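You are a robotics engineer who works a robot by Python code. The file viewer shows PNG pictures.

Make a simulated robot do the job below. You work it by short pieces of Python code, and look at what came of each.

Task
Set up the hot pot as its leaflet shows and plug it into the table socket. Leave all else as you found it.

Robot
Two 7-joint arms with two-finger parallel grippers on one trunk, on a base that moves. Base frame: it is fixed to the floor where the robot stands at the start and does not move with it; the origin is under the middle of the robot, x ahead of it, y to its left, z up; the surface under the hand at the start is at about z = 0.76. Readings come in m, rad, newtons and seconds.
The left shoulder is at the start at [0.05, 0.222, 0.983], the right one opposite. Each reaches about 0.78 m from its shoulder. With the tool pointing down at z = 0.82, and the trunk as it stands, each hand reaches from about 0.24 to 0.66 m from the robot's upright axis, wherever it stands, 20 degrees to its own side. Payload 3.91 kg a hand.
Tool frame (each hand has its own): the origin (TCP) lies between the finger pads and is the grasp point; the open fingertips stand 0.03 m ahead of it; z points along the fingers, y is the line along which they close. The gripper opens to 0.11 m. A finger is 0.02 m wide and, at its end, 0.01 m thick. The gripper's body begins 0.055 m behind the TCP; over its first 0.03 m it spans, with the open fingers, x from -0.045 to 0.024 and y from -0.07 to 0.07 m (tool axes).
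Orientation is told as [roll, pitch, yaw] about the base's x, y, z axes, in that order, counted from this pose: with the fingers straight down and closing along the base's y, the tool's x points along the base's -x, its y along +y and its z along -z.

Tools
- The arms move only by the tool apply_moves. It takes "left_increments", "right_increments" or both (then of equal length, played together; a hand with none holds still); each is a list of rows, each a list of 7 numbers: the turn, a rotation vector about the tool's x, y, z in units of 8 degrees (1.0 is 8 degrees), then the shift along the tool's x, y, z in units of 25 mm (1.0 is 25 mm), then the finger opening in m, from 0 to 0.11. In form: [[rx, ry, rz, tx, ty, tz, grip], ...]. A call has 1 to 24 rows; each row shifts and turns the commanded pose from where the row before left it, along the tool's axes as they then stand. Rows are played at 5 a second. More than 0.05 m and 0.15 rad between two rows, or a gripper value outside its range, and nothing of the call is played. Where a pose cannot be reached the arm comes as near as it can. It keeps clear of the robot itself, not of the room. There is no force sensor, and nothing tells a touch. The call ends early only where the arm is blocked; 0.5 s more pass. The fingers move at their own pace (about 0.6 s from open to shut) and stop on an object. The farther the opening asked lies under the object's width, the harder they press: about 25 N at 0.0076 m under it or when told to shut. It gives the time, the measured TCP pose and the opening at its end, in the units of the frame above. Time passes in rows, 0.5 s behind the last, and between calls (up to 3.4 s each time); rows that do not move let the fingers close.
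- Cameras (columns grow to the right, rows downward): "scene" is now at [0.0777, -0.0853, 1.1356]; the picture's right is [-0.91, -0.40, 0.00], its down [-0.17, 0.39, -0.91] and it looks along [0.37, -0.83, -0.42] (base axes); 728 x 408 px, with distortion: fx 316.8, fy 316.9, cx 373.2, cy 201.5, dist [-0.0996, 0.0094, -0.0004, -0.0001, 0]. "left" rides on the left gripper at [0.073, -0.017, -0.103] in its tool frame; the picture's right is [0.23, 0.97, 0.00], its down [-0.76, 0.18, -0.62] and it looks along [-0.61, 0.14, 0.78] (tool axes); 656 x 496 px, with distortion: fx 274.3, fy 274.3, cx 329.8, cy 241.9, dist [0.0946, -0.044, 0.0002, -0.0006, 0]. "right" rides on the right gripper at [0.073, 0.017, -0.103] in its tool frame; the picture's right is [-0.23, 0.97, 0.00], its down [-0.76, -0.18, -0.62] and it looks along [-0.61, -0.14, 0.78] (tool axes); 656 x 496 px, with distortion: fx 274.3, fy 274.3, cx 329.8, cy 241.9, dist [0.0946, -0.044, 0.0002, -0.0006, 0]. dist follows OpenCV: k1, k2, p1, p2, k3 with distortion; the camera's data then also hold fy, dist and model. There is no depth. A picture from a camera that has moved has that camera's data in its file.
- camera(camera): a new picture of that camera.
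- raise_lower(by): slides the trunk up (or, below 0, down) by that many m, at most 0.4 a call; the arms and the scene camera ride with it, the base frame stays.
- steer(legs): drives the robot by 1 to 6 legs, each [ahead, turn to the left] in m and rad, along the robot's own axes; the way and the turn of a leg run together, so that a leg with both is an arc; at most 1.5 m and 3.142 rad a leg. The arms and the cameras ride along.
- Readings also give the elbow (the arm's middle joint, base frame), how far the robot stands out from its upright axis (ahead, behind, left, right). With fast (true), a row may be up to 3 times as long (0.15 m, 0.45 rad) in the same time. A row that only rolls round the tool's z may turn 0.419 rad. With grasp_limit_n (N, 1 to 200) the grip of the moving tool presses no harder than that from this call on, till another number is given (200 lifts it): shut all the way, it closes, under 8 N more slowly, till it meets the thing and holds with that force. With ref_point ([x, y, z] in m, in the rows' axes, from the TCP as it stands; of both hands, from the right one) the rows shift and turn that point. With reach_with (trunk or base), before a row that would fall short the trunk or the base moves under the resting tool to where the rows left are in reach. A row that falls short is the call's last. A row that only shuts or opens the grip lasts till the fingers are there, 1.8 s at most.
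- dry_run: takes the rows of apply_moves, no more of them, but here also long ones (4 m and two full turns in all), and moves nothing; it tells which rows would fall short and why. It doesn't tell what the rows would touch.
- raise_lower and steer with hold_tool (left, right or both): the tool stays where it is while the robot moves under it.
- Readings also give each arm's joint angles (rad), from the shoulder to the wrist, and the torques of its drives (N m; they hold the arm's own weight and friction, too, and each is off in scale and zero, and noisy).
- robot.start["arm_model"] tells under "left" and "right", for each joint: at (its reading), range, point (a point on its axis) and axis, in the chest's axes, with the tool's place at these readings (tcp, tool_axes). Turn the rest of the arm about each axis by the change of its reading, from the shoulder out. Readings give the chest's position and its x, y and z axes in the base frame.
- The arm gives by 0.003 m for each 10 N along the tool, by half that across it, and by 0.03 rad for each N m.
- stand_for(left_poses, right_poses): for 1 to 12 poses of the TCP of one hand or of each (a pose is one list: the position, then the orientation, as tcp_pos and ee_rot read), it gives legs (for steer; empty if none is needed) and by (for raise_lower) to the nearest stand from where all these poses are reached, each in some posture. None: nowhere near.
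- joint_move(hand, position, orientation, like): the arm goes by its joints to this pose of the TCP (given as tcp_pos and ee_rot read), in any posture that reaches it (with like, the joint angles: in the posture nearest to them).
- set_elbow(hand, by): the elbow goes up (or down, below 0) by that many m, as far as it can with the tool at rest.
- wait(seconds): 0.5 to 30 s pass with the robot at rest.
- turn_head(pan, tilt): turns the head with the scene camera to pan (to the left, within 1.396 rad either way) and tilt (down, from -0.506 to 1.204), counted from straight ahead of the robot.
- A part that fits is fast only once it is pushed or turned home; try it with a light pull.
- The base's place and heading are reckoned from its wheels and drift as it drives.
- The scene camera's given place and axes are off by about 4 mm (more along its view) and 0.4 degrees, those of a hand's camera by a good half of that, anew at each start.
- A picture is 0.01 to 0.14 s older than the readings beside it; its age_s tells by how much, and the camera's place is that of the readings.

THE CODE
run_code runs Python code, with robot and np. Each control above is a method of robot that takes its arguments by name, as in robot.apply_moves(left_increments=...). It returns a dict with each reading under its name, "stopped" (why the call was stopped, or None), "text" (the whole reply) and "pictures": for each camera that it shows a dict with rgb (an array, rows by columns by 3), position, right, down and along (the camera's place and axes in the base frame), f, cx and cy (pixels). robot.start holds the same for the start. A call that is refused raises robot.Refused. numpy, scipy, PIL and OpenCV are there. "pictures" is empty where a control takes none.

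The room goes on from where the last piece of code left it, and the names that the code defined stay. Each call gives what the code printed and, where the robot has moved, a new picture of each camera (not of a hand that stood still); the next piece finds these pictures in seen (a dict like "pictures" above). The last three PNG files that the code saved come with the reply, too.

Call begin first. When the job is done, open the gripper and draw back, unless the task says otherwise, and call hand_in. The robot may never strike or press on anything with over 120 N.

Request:
begin()

```text
The code runs in /workdir/runs/start0.
t: 0.0
left_tcp_pos: [0.4591, -0.0476, 0.9768]
left_ee_rot: [0.0, -0.001, 0.0]
left_gripper_width: 0.1099
left_joint angles: [1.754, -0.061, -1.157, 1.079, 1.546, -2.011, 1.175]
left_joint torques: [14.91, 1.25, 3.62, 0.65, 0.13, -0.03, 0.07]
left_elbow: [0.3397, 0.1872, 1.0444]
right_tcp_pos: [0.3519, -0.4342, 0.9809]
right_ee_rot: [0.0, 0.0, 0.0]
right_gripper_width: 0.1101
right_joint angles: [-0.037, 2.007, 0.298, 1.714, 2.046, -1.74, 0.26]
right_joint torques: [6.06, 9.42, 3.83, -1.48, 0.09, 0.07, 0.08]
right_elbow: [0.0725, -0.4896, 1.1132]
trunk travel left (down, up): [-0.225, 0.257]
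robot x, y, heading: [0.002, -0.0015, -0.0]
stands out: [0.504, 0.293, 0.293, 0.556]
chest position: [0.0002, 0.0003, 0.9829]
chest axes: [[1.0, 0.0, 0.0], [0.0, 1.0, 0.0], [0.0, 0.0, 1.0]]
head pan, tilt: [-1.155, 0.436]
at 0 s; pictures: scene, right, left
```

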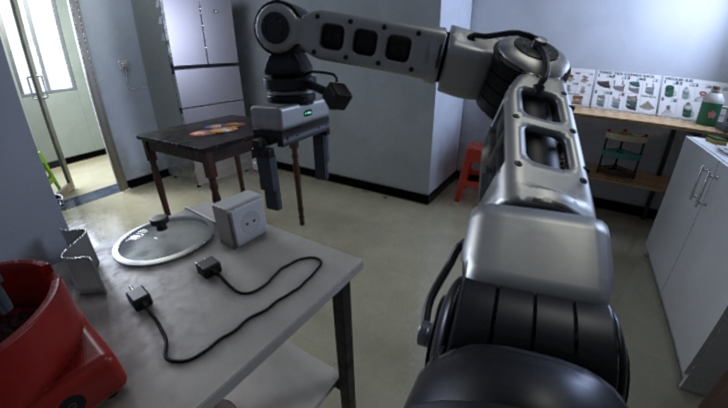

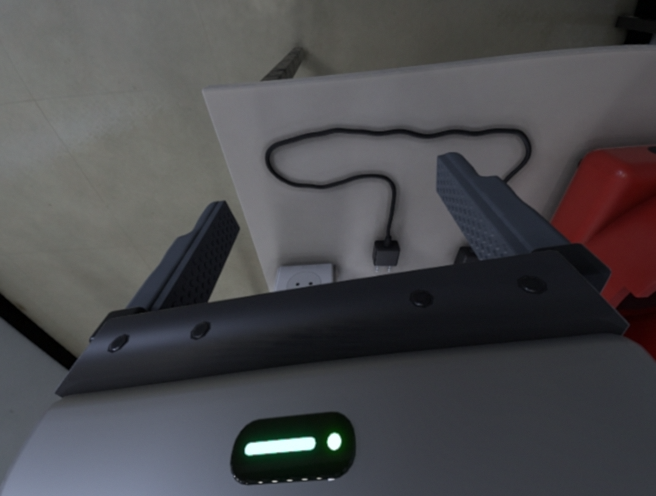

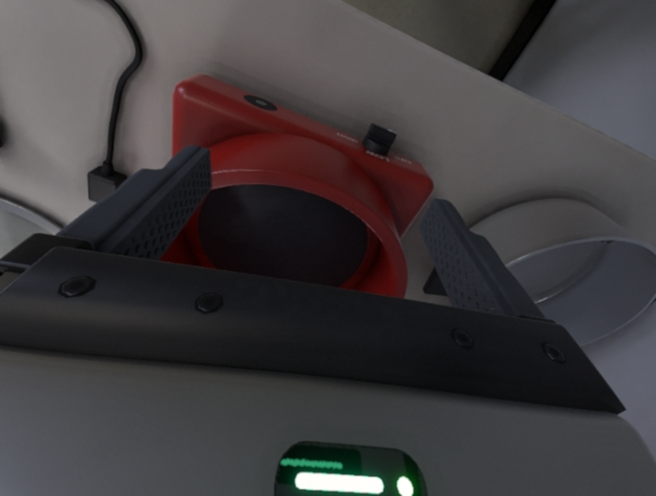

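```python
from PIL import Image
import cv2, json
print(robot.start.keys())
print(robot.start['arm_model'])
def save(p,name,scale=1):
    im=Image.fromarray(p['rgb'])
    if scale!=1: im=im.resize((int(im.width*scale),int(im.height*scale)),Image.LANCZOS)
    im.save(name)
P={}
for i,(pan,tilt) in enumerate([(-0.5,0.6),(0.0,0.6),(0.6,0.6)]):
    r=robot.turn_head(pan=pan,tilt=tilt)
    c=robot.camera(camera='scene')
    p=c['pictures']['scene']; P[i]=p
    save(p,f's{i}.png',2)
print({k:v for k,v in p.items() if k!='rgb'})
```

```text
dict_keys(['stopped', 'text', 't', 'left_tcp_pos', 'left_ee_rot', 'left_gripper_width', 'left_joint angles', 'left_joint torques', 'left_elbow', 'right_tcp_pos', 'right_ee_rot', 'right_gripper_width', 'right_joint angles', 'right_joint torques', 'right_elbow', 'trunk travel left (down, up)', 'robot x, y, heading', 'stands out', 'chest position', 'chest axes', 'head pan, tilt', 'pictures', 'arm_model'])
{'left': {'at': [1.75318, -0.06161, -1.15715, 1.07844, 1.54654, -2.0101, 1.17443], 'range': [[-1.15192, 2.96706], [-0.40143, 2.56563], [-2.56563, 2.56563], [0.03491, 2.51327], [-2.86234, 2.86234], [-2.00713, 2.00713], [-3.00197, 3.00197]], 'point': [[0.05, 0.1578, 0.0], [0.05, 0.2222, 0.0], [0.1376, 0.2167, 0.0162], [0.3395, 0.1856, 0.0616], [0.3904, 0.1163, 0.1003], [0.4591, -0.0471, 0.1835], [0.4591, -0.0471, 0.1285]], 'axis': [[0.0, -1.0, 0.0], [-0.1814, 0.0, 0.9834], [-0.9815, 0.0615, -0.1811], [0.1418, -0.4012, -0.905], [-0.3508, 0.8345, -0.4249], [-0.9219, -0.3874, 0.0004], [0.0005, -0.0002, 1.0]], 'slides': [False, False, False, False, False, False, False], 'tcp': [0.459, -0.0471, -0.0065], 'tool_axes': [[-1.0, -0.0015, 0.0005], [-0.0015, 1.0, 0.0002], [-0.0005, 0.0002, -1.0]]}, 'right': {'at': [-0.037, 2.00713, 0.29863, 1.71479, 2.0457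, -1.73922, 0.25953], 'range': [[-1.15192, 2.96706], [-0.40143, 2.56563], [-2.56563, 2.56563], [0.03491, 2.51327], [-2.86234, 2.86234], [-2.00713, 2.00713], [-3.00197, 3.00197]], 'point': [[0.05, -0.1578, 0.0], [0.05, -0.2222, 0.0], [0.0514, -0.3032, 0.0377], [0.074, -0.4895, 0.1303], [0.1648, -0.4837, 0.1548], [0.3514, -0.4342, 0.1877], [0.3515, -0.4342, 0.1327]], 'axis': [[0.0, -1.0, 0.0], [-0.9993, 0.0, 0.0371], [0.0157, -0.9063, 0.4223], [-0.2619, 0.4039, 0.8765], [0.9527, 0.2531, 0.168], [0.2567, -0.9665, 0.0004], [0.0004, -0.0003, -1.0]], 'slides': [False, False, False, False, False, False, False], 'tcp': [0.3515, -0.4342, -0.0023], 'tool_axes': [[-1.0, 0.0, -0.0004], [0.0, 1.0, -0.0003], [0.0004, -0.0003, -1.0]]}}
{'position': array([0.1138, 0.0505, 1.1207]), 'right': array([ 0.5648, -0.8252,  0.    ]), 'down': array([-0.4652, -0.3184, -0.826 ]), 'along': array([ 0.6816,  0.4665, -0.5637]), 'f': 316.8, 'cx': 373.2, 'cy': 201.5, 'fy': 316.9, 'dist': array([-0.0996,  0.0094, -0.0004, -0.0001,  0.    ]), 'model': 'radial', 'age_s': 0.022}
at 4 s; pictures: scene, s0.png, s1.png, s2.png
```

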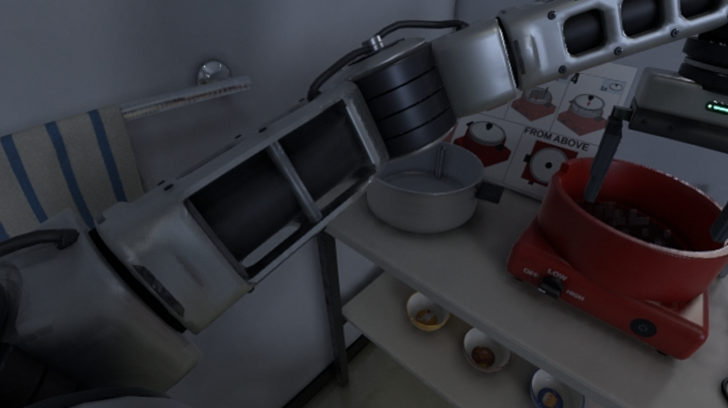

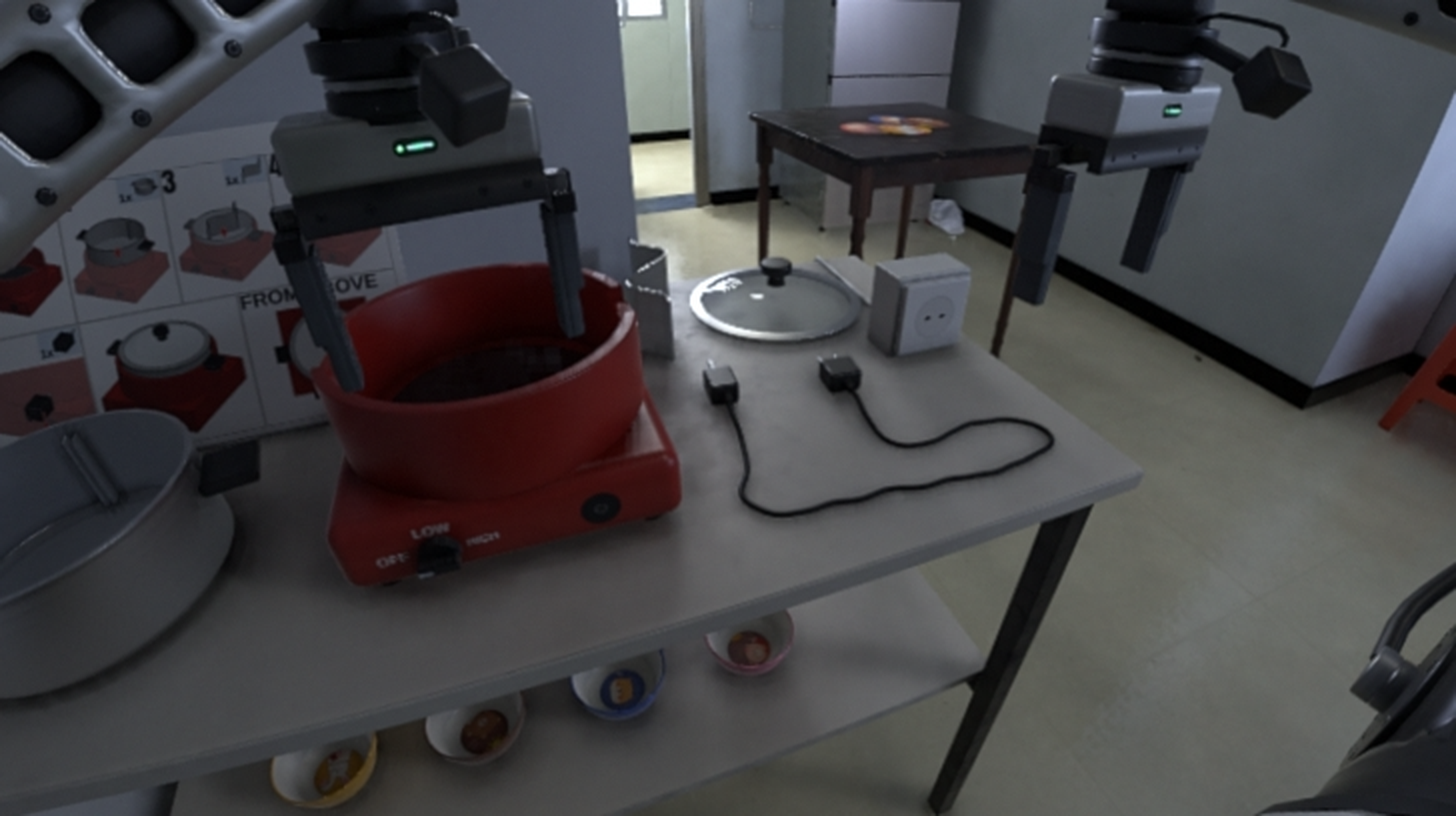

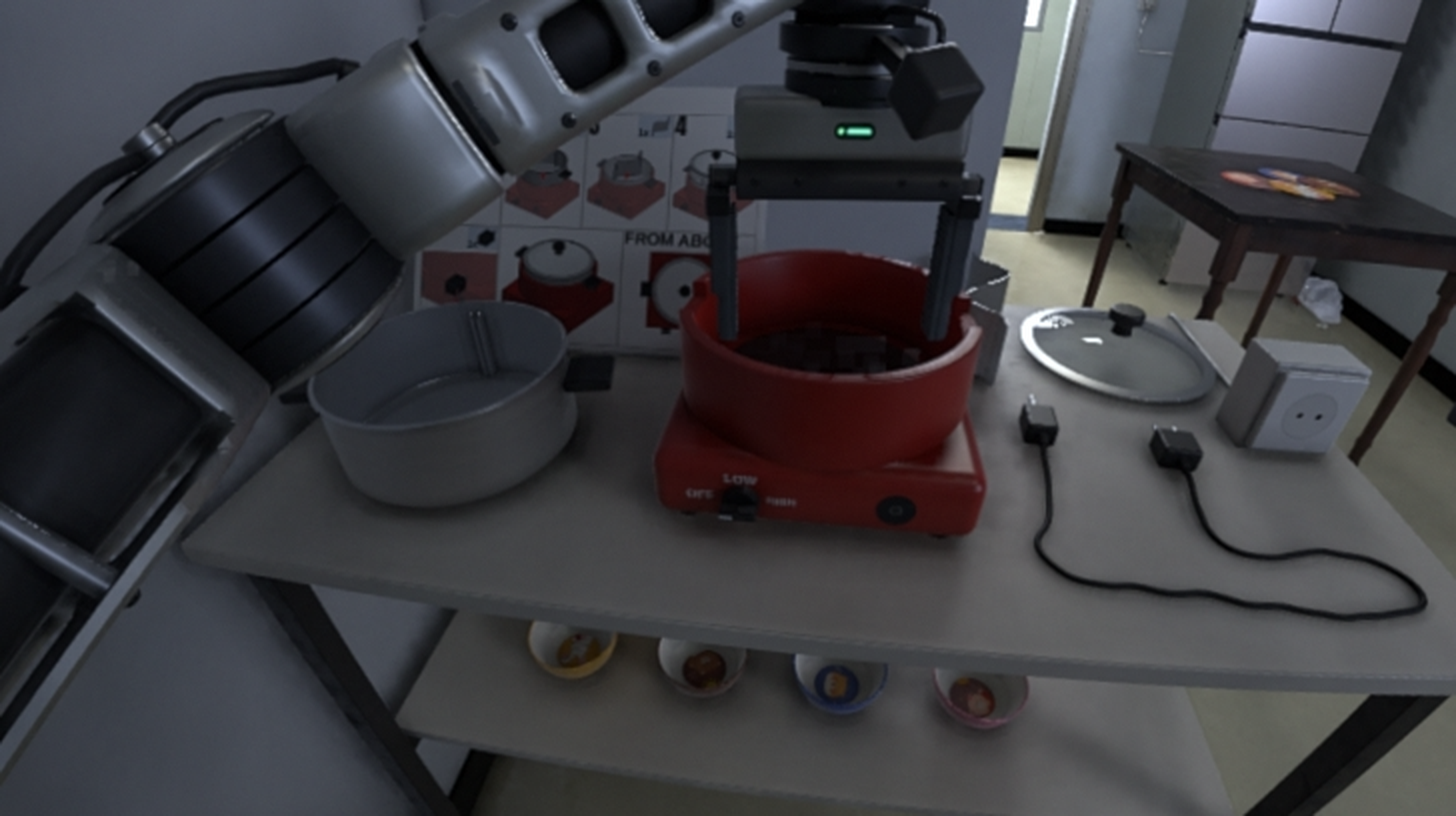

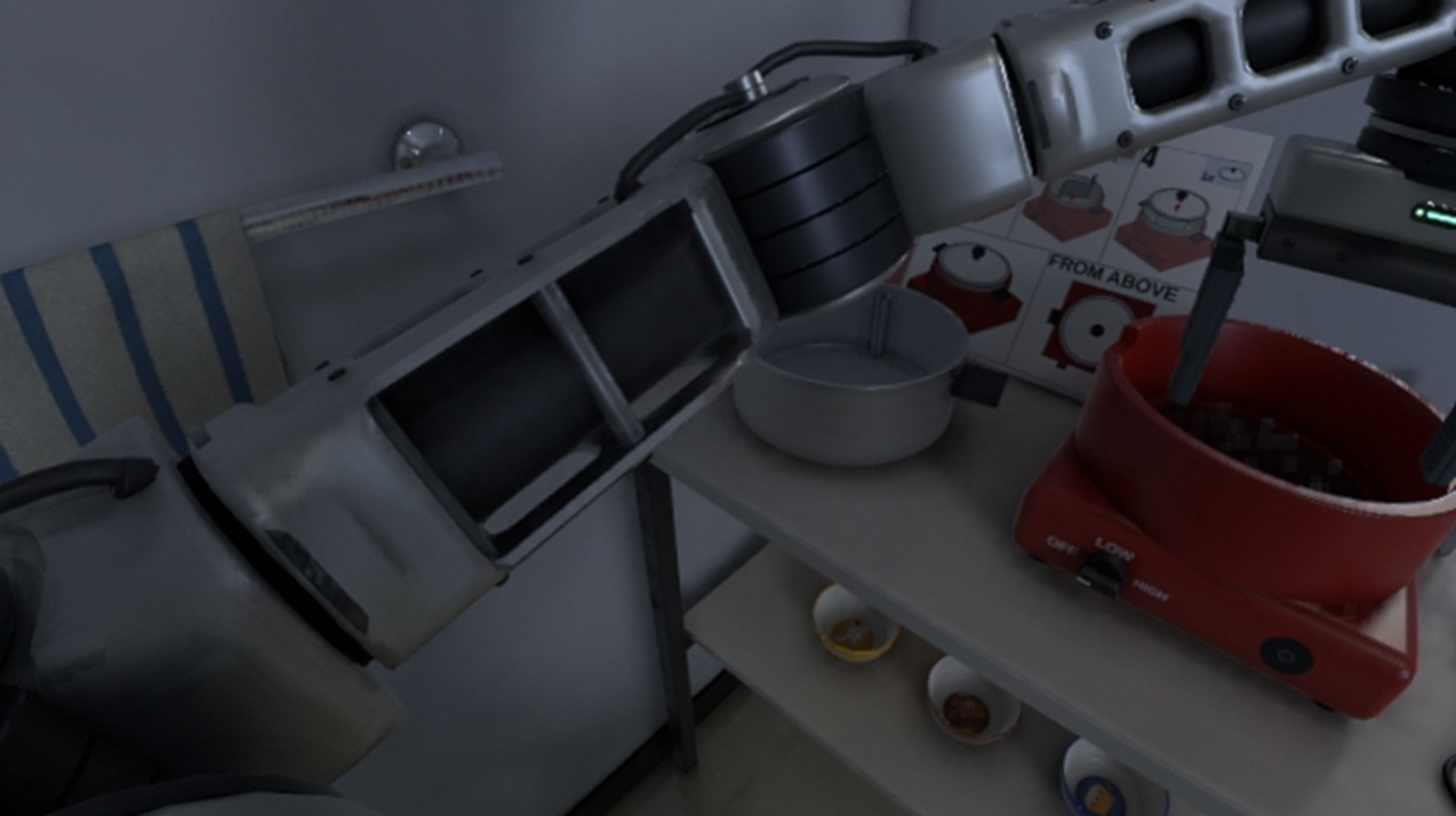

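```python
from scipy.spatial.transform import Rotation as Rot
R0=np.diag([-1.,1,-1])
def rpy2R(e): return Rot.from_euler('xyz',e).as_matrix()@R0
def R2rpy(R): return Rot.from_matrix(R@R0.T).as_euler('xyz')
ST={}
def upd(r):
    for k,v in r.items():
        if k not in('pictures','text'): ST[k]=v
    return r
upd(robot.start)
def pose(h): return np.array(ST[h+'_tcp_pos'],float), rpy2R(ST[h+'_ee_rot'])
GR={'left':0.11,'right':0.11}
def rows_to(p0,Ra,p1,Rb,g,step=0.025,rstep=0.12,n=None):
    p1=np.array(p1,float)
    rv=Rot.from_matrix(Ra.T@Rb).as_rotvec()
    if n is None: n=max(1,int(np.ceil(max(np.linalg.norm(p1-p0)/step,np.linalg.norm(rv)/rstep))))
    rows=[];R=Ra.copy()
    dR=Rot.from_rotvec(rv/n).as_matrix()
    for i in range(n):
        d=R.T@((p1-p0)/n)
        rows.append(list(rv/n/np.radians(8))+list(d/0.025)+[g])
        R=R@dR
    return [[float(x) for x in r] for r in rows]
def show(h=None):
    for k in ([h] if h else ['left','right']):
        print(k,np.round(ST[k+'_tcp_pos'],4),np.round(ST[k+'_ee_rot'],3),'g',ST[k+'_gripper_width'],'q',ST[k+'_joint angles'],'elb',ST[k+'_elbow'])
def move(h,p=None,R=None,g=None,step=0.025,rstep=0.12,n=None,verbose=True,**kw):
    p0,Ra=pose(h)
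    if p is None:p=p0
    if R is None:R=Ra
    R=np.array(R,float)
    if R.shape==(3,):R=rpy2R(R)
    if g is not None:GR[h]=g
    rows=rows_to(p0,Ra,p,R,GR[h],step,rstep,n)
    for i in range(0,len(rows),24):
        r=upd(robot.apply_moves(**{h+'_increments':rows[i:i+24]},**kw))
        if r['stopped']: print('STOPPED',r['stopped']);break
    p2,R2=pose(h)
    if verbose:
        show(h);print('  err mm',np.round((p2-p)*1000,1),'rot',np.round(Rot.from_matrix(R2@R.T).as_rotvec(),3))
    return r
def dry(h,p,R):
    p0,Ra=pose(h);R=np.array(R,float)
    if R.shape==(3,):R=rpy2R(R)
    rows=rows_to(p0,Ra,p,R,GR[h],n=10)
    r=robot.dry_run(**{h+'_increments':rows});print(r['text']);return r
def cam(c): return robot.camera(camera=c)['pictures'][c]
def K(p): return np.array([[p['f'],0,p['cx']],[0,p.get('fy',p['f']),p['cy']],[0,0,1.]])
def CR(p): return np.array([p['right'],p['down'],p['along']],float).T
def ray(p,u,v):
    x=cv2.undistortPointsIter(np.array([[[u,v]]],float),K(p),np.array(p['dist'],float),None,None,(3,100,1e-9))[0,0]
    d=CR(p)@np.array([x[0],x[1],1]);return np.array(p['position'],float),d/np.linalg.norm(d)
def onz(p,u,v,z):
    o,d=ray(p,u,v);return o+d*(z-o[2])/d[2]
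def proj(p,X):
    X=np.atleast_2d(np.array(X,float));Xc=(X-p['position'])@CR(p)
    uv,_=cv2.projectPoints(Xc,np.zeros(3),np.zeros(3),K(p),np.array(p['dist'],float));return uv[:,0]
def tri(*obs):
    A=np.zeros((3,3));b=np.zeros(3);rs=[]
    for p,u,v in obs:
        o,d=ray(p,u,v);M=np.eye(3)-np.outer(d,d);A+=M;b+=M@o;rs.append((o,M))
    X=np.linalg.solve(A,b);return X,[round(float(np.linalg.norm(M@(X-o))*1000),1) for o,M in rs]
def crop(p,box,name,s=4,gain=1.0,gamma=1.0):
    im=np.clip(p['rgb']/255.*gain,0,1)**gamma
    im=Image.fromarray((im*255).astype(np.uint8)).crop(box)
    im.resize((im.width*s,im.height*s),Image.BICUBIC).save(name)
def sv(p,name,s=2,gamma=0.7):
    crop(p,(0,0,p['rgb'].shape[1],p['rgb'].shape[0]),name,s,1.0,gamma)
r=upd(robot.raise_lower(by=0.2));show()
upd(robot.turn_head(pan=0.15,tilt=0.7))
p=cam('scene');sv(p,'a.png');P['hi0']=p
```

```text
left [ 0.4581 -0.0489  1.176 ] [ 0.    -0.001  0.   ] g 0.1099 q [1.759, -0.063, -1.157, 1.073, 1.55, -2.012, 1.175] elb [0.339, 0.1849, 1.2428]
right [ 0.3511 -0.435   1.1802] [0. 0. 0.] g 0.1101 q [-0.037, 2.014, 0.298, 1.71, 2.053, -1.74, 0.257] elb [0.0724, -0.4887, 1.3134]
at 9 s; pictures: scene, right, left, a.png
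```

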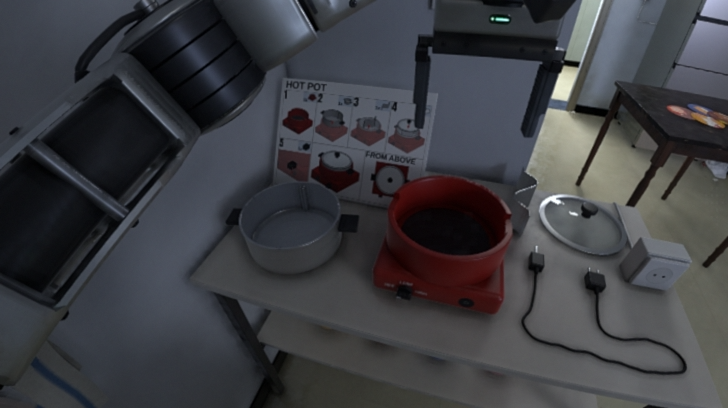

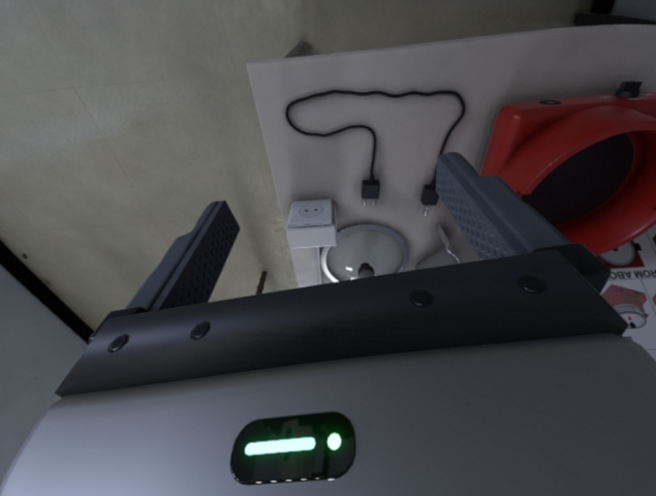

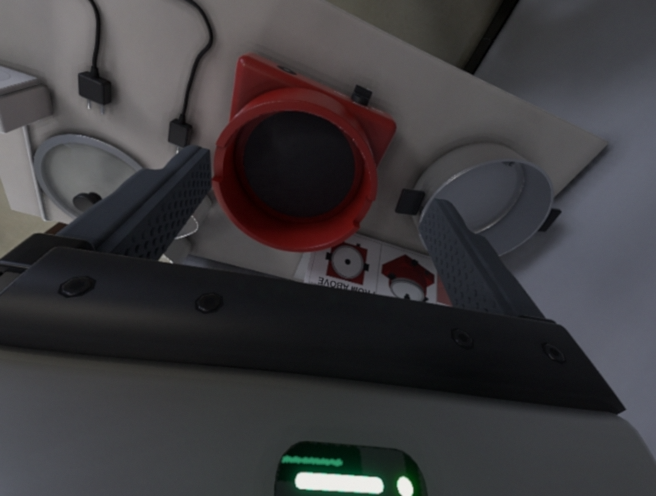

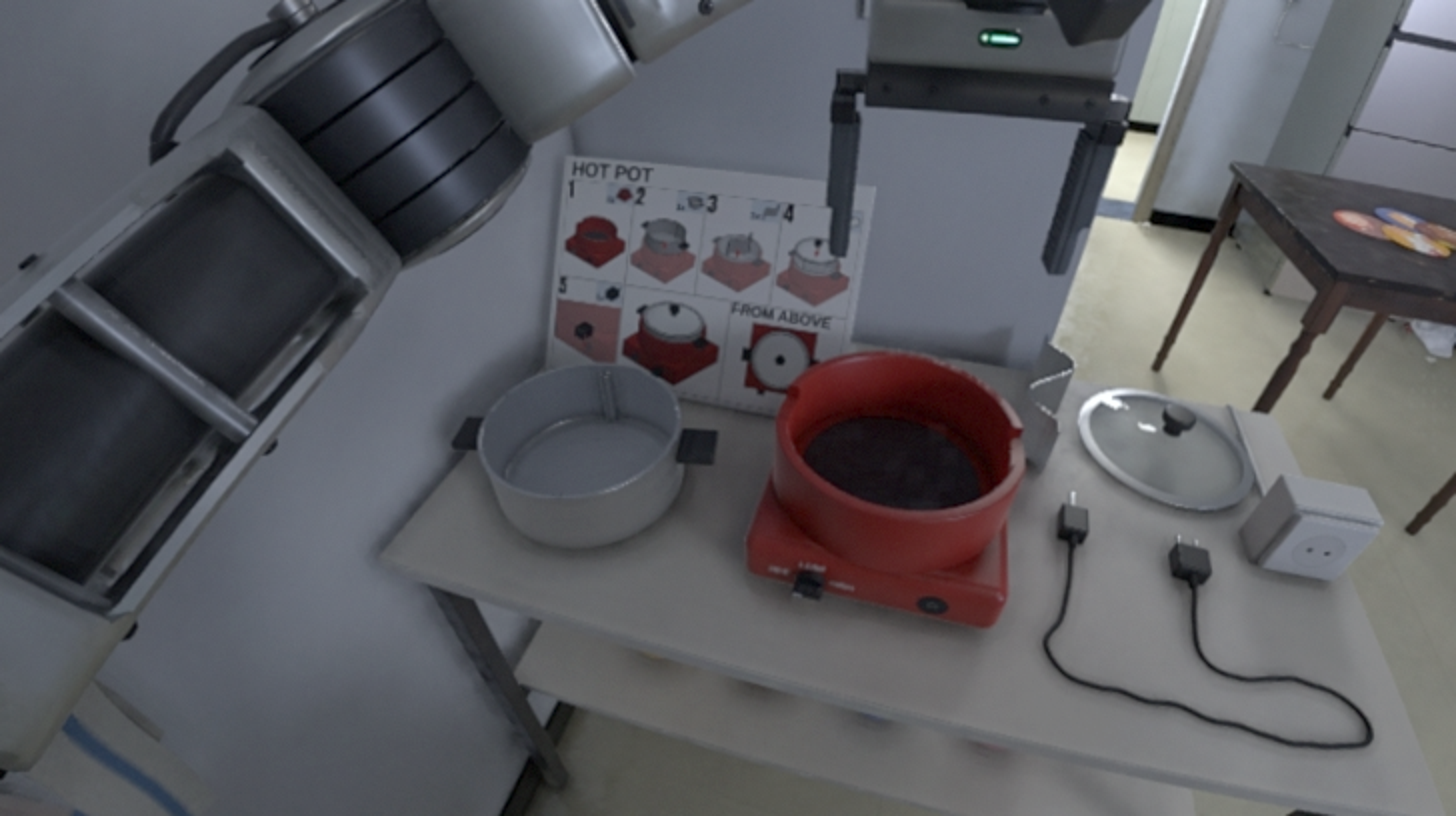

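```python
p=P['hi0'];P['L0']=seen['left'];P['R0']=seen['right']
crop(p,(265,70,445,215),'a.png',7,1.0,0.7)
for n,u,v,z in [('leafBL',545,365,.76),('leafBR',770,415,.76),('table FL',383,556,.76),('pot front bottom',585,548,.76),('plugA',1073,523,.77),('plugB',1190,563,.77),('sock bl',1257,566,.76),('sock br',1333,580,.76),('lid',1165,450,.765),('div',1040,470,.76),('baseFL',750,570,.765),('baseFR',995,628,.765)]:
    print(n,np.round(onz(p,u/2,v/2,z),3))
print(tri((p,383/2,556/2),(P['L0'],607,146)))
print(tri((p,1190/2,560/2),(P['R0'],371,189)))
print(tri((p,932/2,604/2),(P[1],896/2,510/2),(P[0],600/2,507/2),(P[2],1286/2,656/2)))
```

```text
leafBL [0.81  0.416 0.76 ]
leafBR [0.75  0.077 0.76 ]
table FL [0.457 0.46  0.76 ]
pot front bottom [0.506 0.245 0.76 ]
plugA [ 0.608 -0.279  0.77 ]
plugB [ 0.567 -0.397  0.77 ]
sock bl [ 0.579 -0.484  0.76 ]
sock br [ 0.568 -0.569  0.76 ]
lid [ 0.752 -0.433  0.765]
div [ 0.698 -0.262  0.76 ]
baseFL [0.502 0.067 0.765]
baseFR [ 0.469 -0.175  0.765]
(array([0.45043069, 0.45271557, 0.77572364]), [4.4, 4.4])
(array([ 0.56229164, -0.39491501,  0.77466659]), [4.2, 4.2])
(array([ 0.47068964, -0.11061437,  0.79147086]), [0.7, 0.7, 0.5, 0.6])
at 9 s; pictures: a.png
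```

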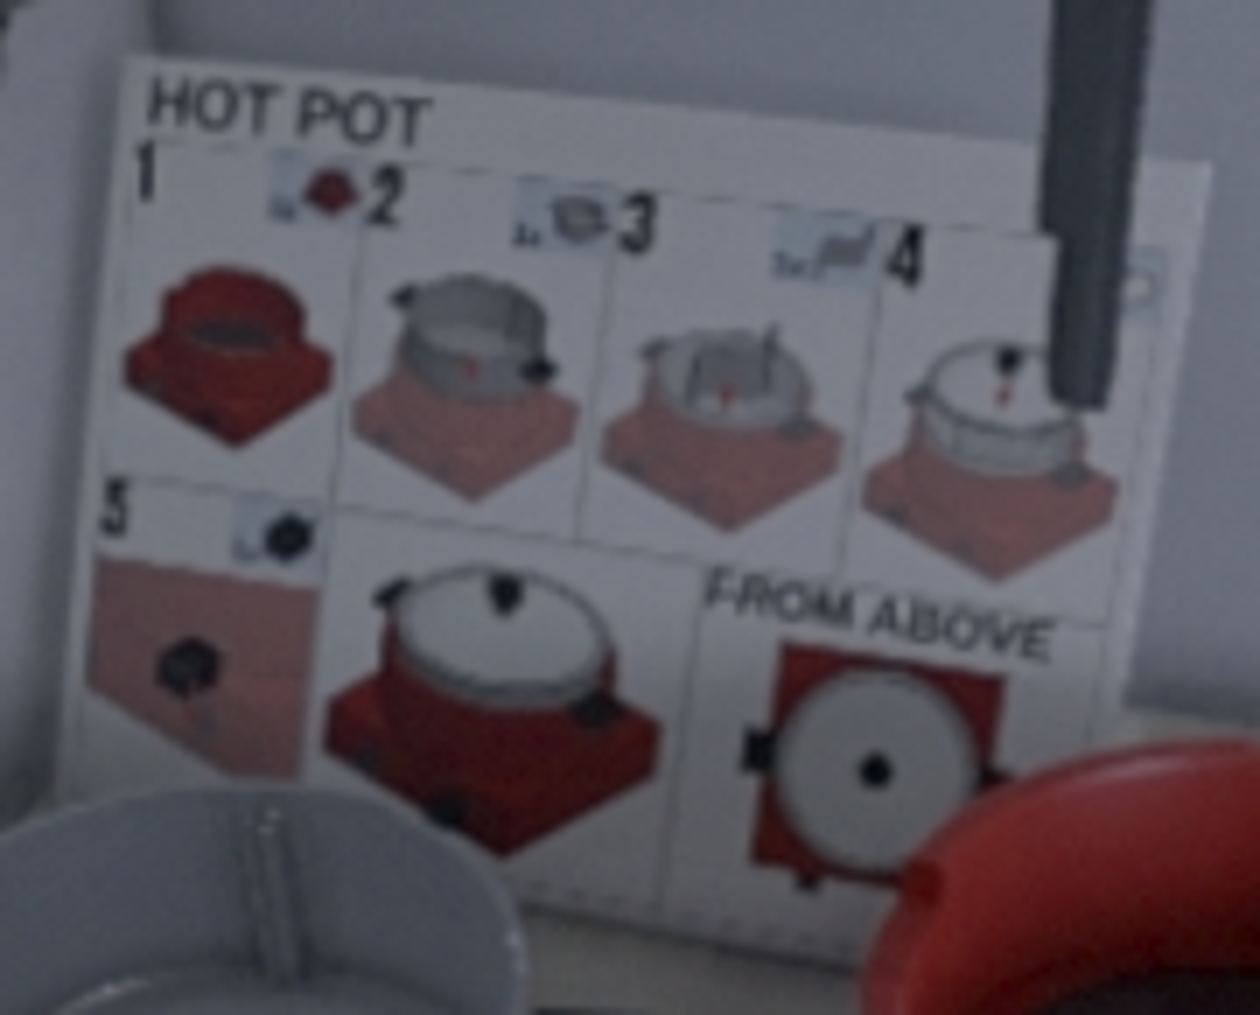

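```python
upd(robot.turn_head(pan=1.1,tilt=0.8))
p=cam('scene');sv(p,'a.png');P['wall']=p
upd(robot.turn_head(pan=-0.45,tilt=0.7))
p=cam('scene');sv(p,'b.png');P['hi1']=p
print(ST['chest position'],ST['robot x, y, heading'])
```

```text
[0.0003, 0.0002, 1.1814] [0.002, -0.0015, -0.0]
at 12 s; pictures: scene, a.png, b.png
```

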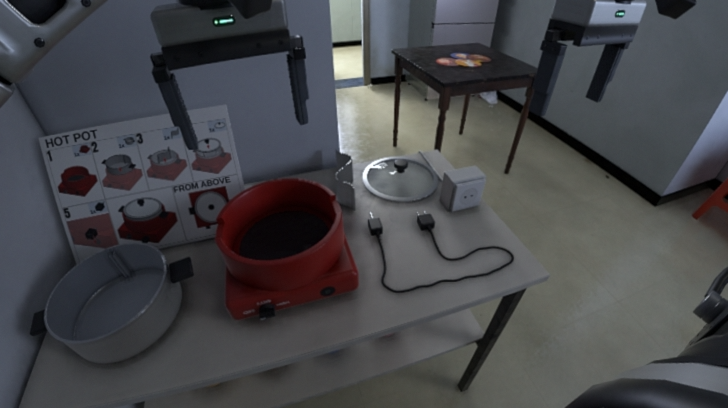

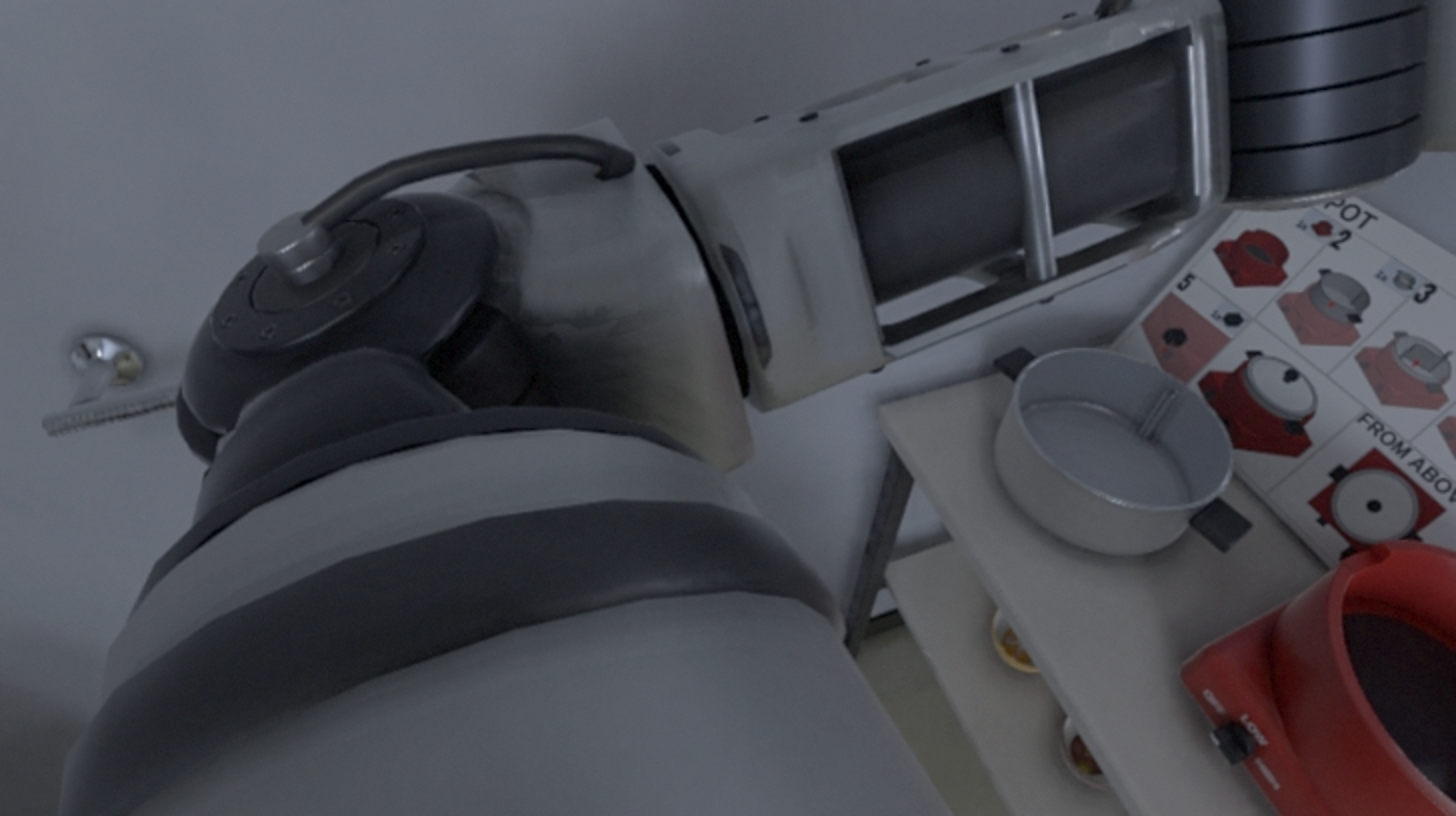

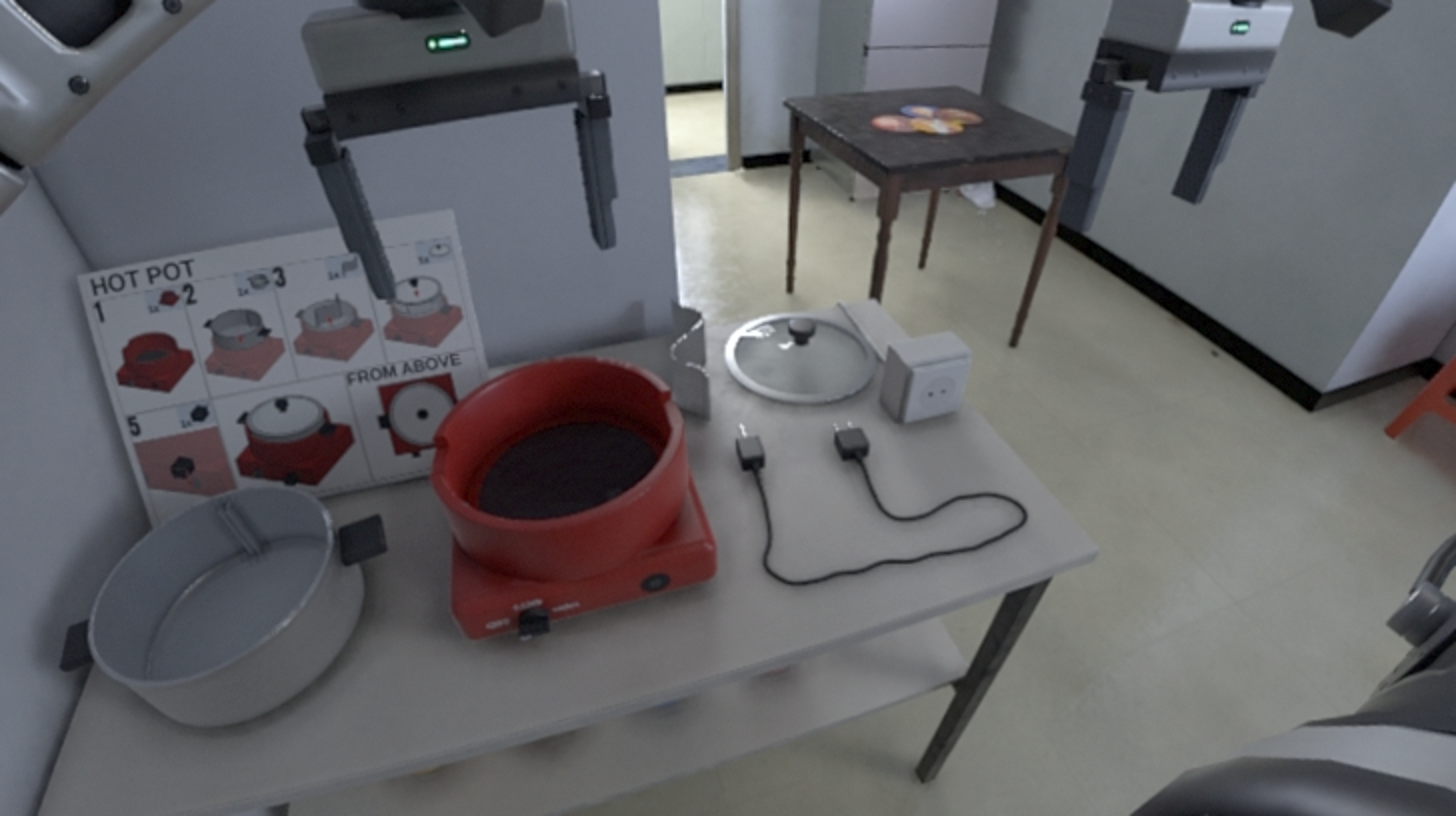

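```python
dry('left',[0.58,0.15,1.12],[0,-0.8,0])
r=move('left',[0.58,0.15,1.12],[0,-0.8,0])
def svr(p,name,s=2,gamma=0.7):
    im=(np.clip(p['rgb']/255.,0,1)**gamma*255).astype(np.uint8)[::-1,::-1]
    Image.fromarray(im).resize((im.shape[1]*s,im.shape[0]*s),Image.BICUBIC).save(name)
p=cam('left');P['L1']=p;svr(p,'a.png')
```

```text
every row is in reach
left [0.5804 0.1515 1.1194] [ 0.004 -0.8   -0.006] g 0.1099 q [1.67, 0.679, -1.473, 1.747, 0.969, -1.332, 1.112] elb [0.2933, 0.391, 1.2077]
  err mm [ 0.4  1.5 -0.6] rot [ 0.003 -0.    -0.003]
at 15 s; pictures: scene, left, a.png
```

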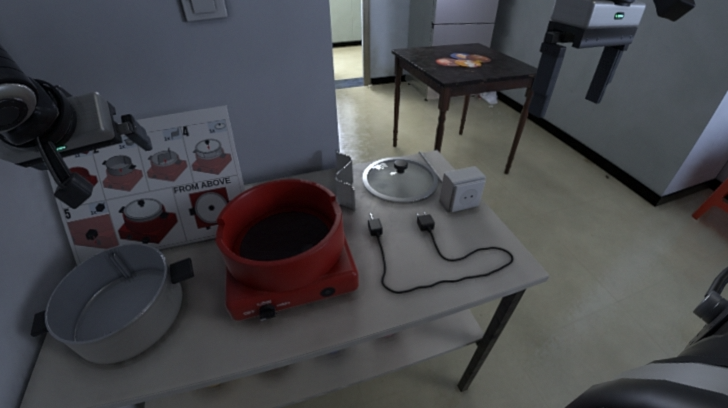

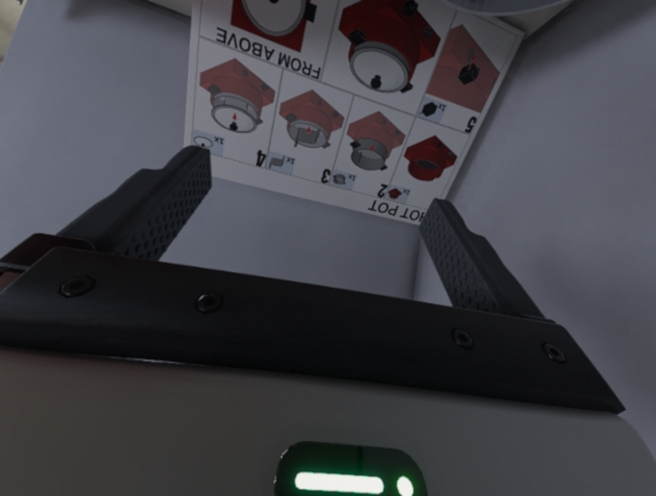

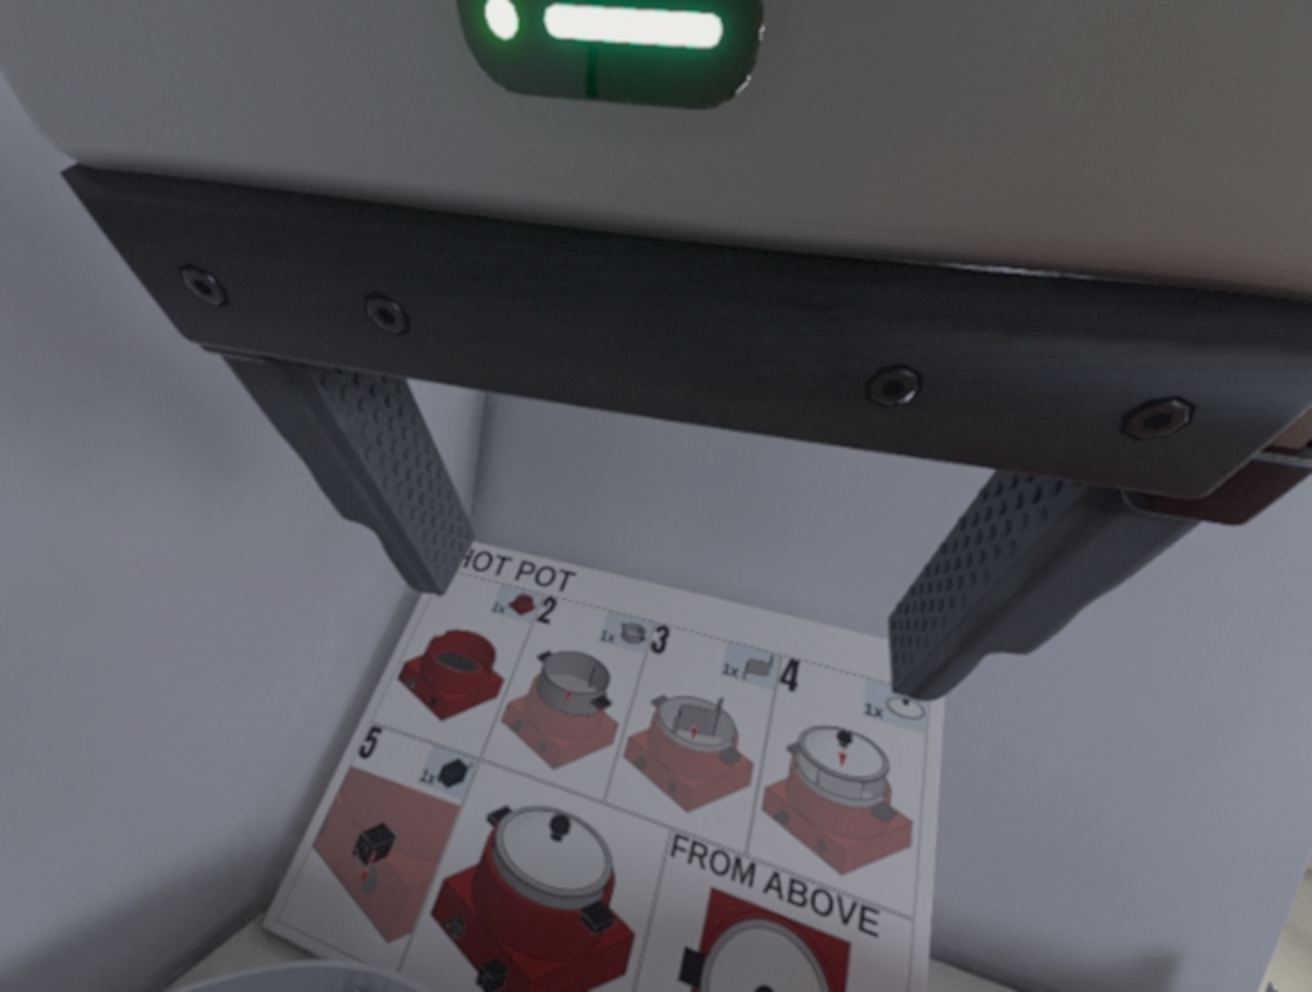

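```python
def ur(u,v,s=2): return (656-u/s-0.5,496-v/s-0.5)
print('TR',tri((P['hi0'],876/2,187/2),(P['hi1'],454/2,210/2),(P[0],0,0))[0] if 0 else '')
print('TL',tri((P['hi0'],567/2,156/2),(P['L1'],*ur(470,543))))
print('BL',tri((P['hi0'],545/2,365/2),(P['L1'],*ur(263,925))))
print('knob above',tri((P['hi0'],780/2,360/2),(P['L0'],348,263),(P['L1'],*ur(765,990))))
print('4',tri((P['hi0'],789/2,214/2),(P['L1'],*ur(790,677))))
r=move('left',[0.68,0.17,1.03],[0,-0.75,0])
p=cam('left');P['L2']=p;svr(p,'a.png')
```

```text
TR 
TL (array([1.0078908 , 0.40792053, 1.00160466]), [6.9, 6.9])
BL (array([0.74601198, 0.37498069, 0.80950727]), [3.5, 3.5])
knob above (array([0.76952771, 0.0687532 , 0.83947581]), [2.8, 4.2, 1.7])
4 (array([0.8553087 , 0.07162801, 0.99210315]), [1.1, 1.1])
left [0.6804 0.1707 1.0295] [-0.003 -0.745  0.004] g 0.1099 q [1.503, 0.494, -1.511, 1.215, 0.956, -1.038, 0.876] elb [0.3207, 0.3468, 1.1699]
  err mm [ 0.4  0.7 -0.5] rot [-0.002  0.005  0.002]
at 16 s; pictures: scene, left, a.png
```

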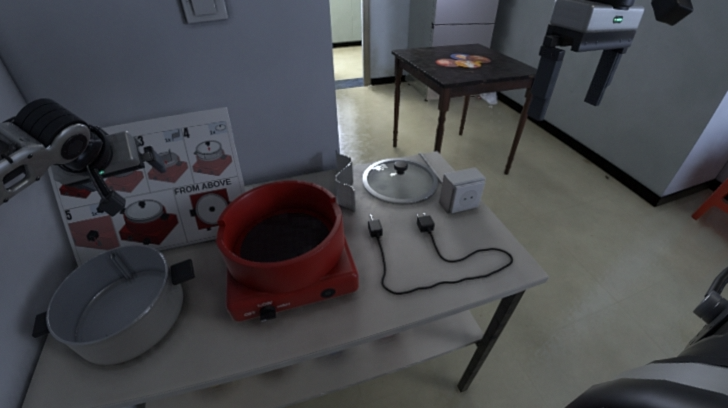

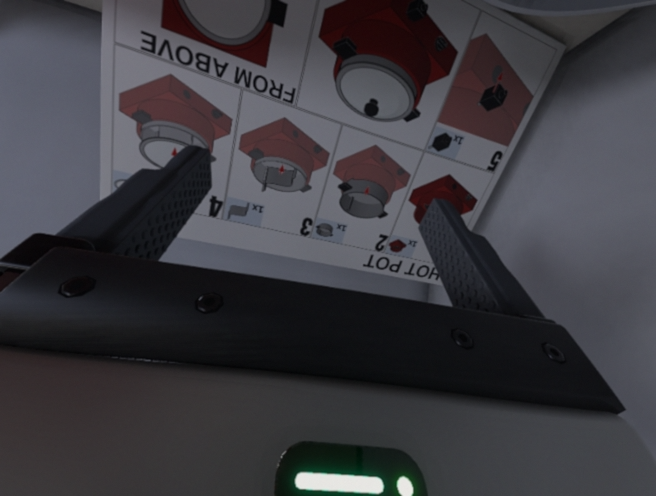

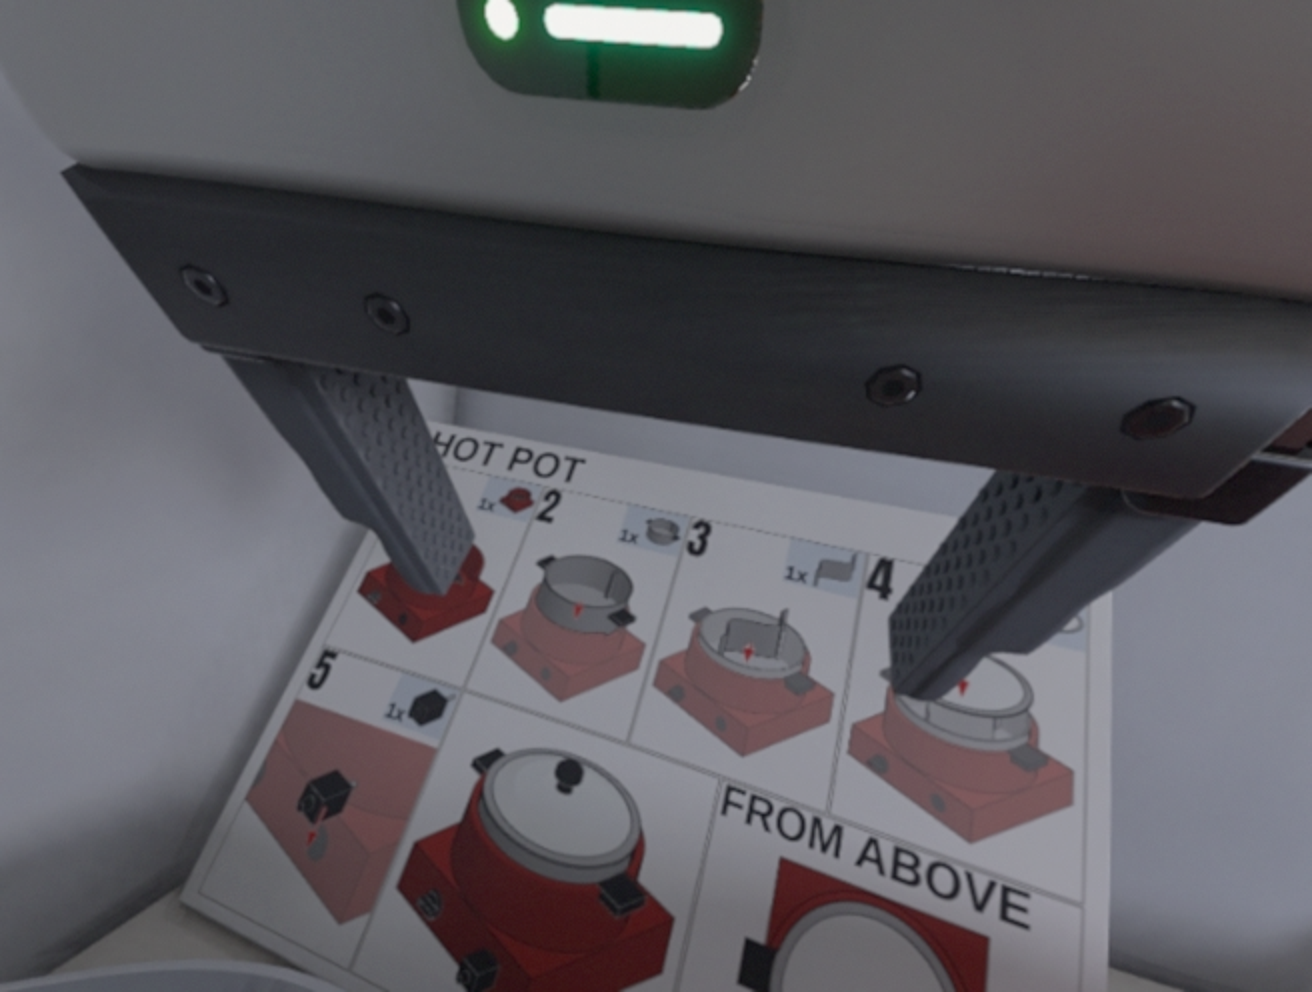

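```python
crop(P['L2'],(140,0,570,280),'b.png',3,1.3,0.7)
im=Image.open('b.png').rotate(180);im.save('b.png')
r=move('left',[0.69,0.17,0.98],[0,-0.45,0])
p=cam('left');P['L3']=p;svr(p,'a.png')
```

```text
left [0.6895 0.171  0.9805] [ 0.    -0.457  0.003] g 0.1099 q [1.468, 0.272, -1.459, 0.749, 1.22, -1.154, 0.524] elb [0.341, 0.2855, 1.1576]
  err mm [-0.5  1.   0.5] rot [ 0.    -0.007  0.003]
at 18 s; pictures: scene, left, b.png, a.png
```

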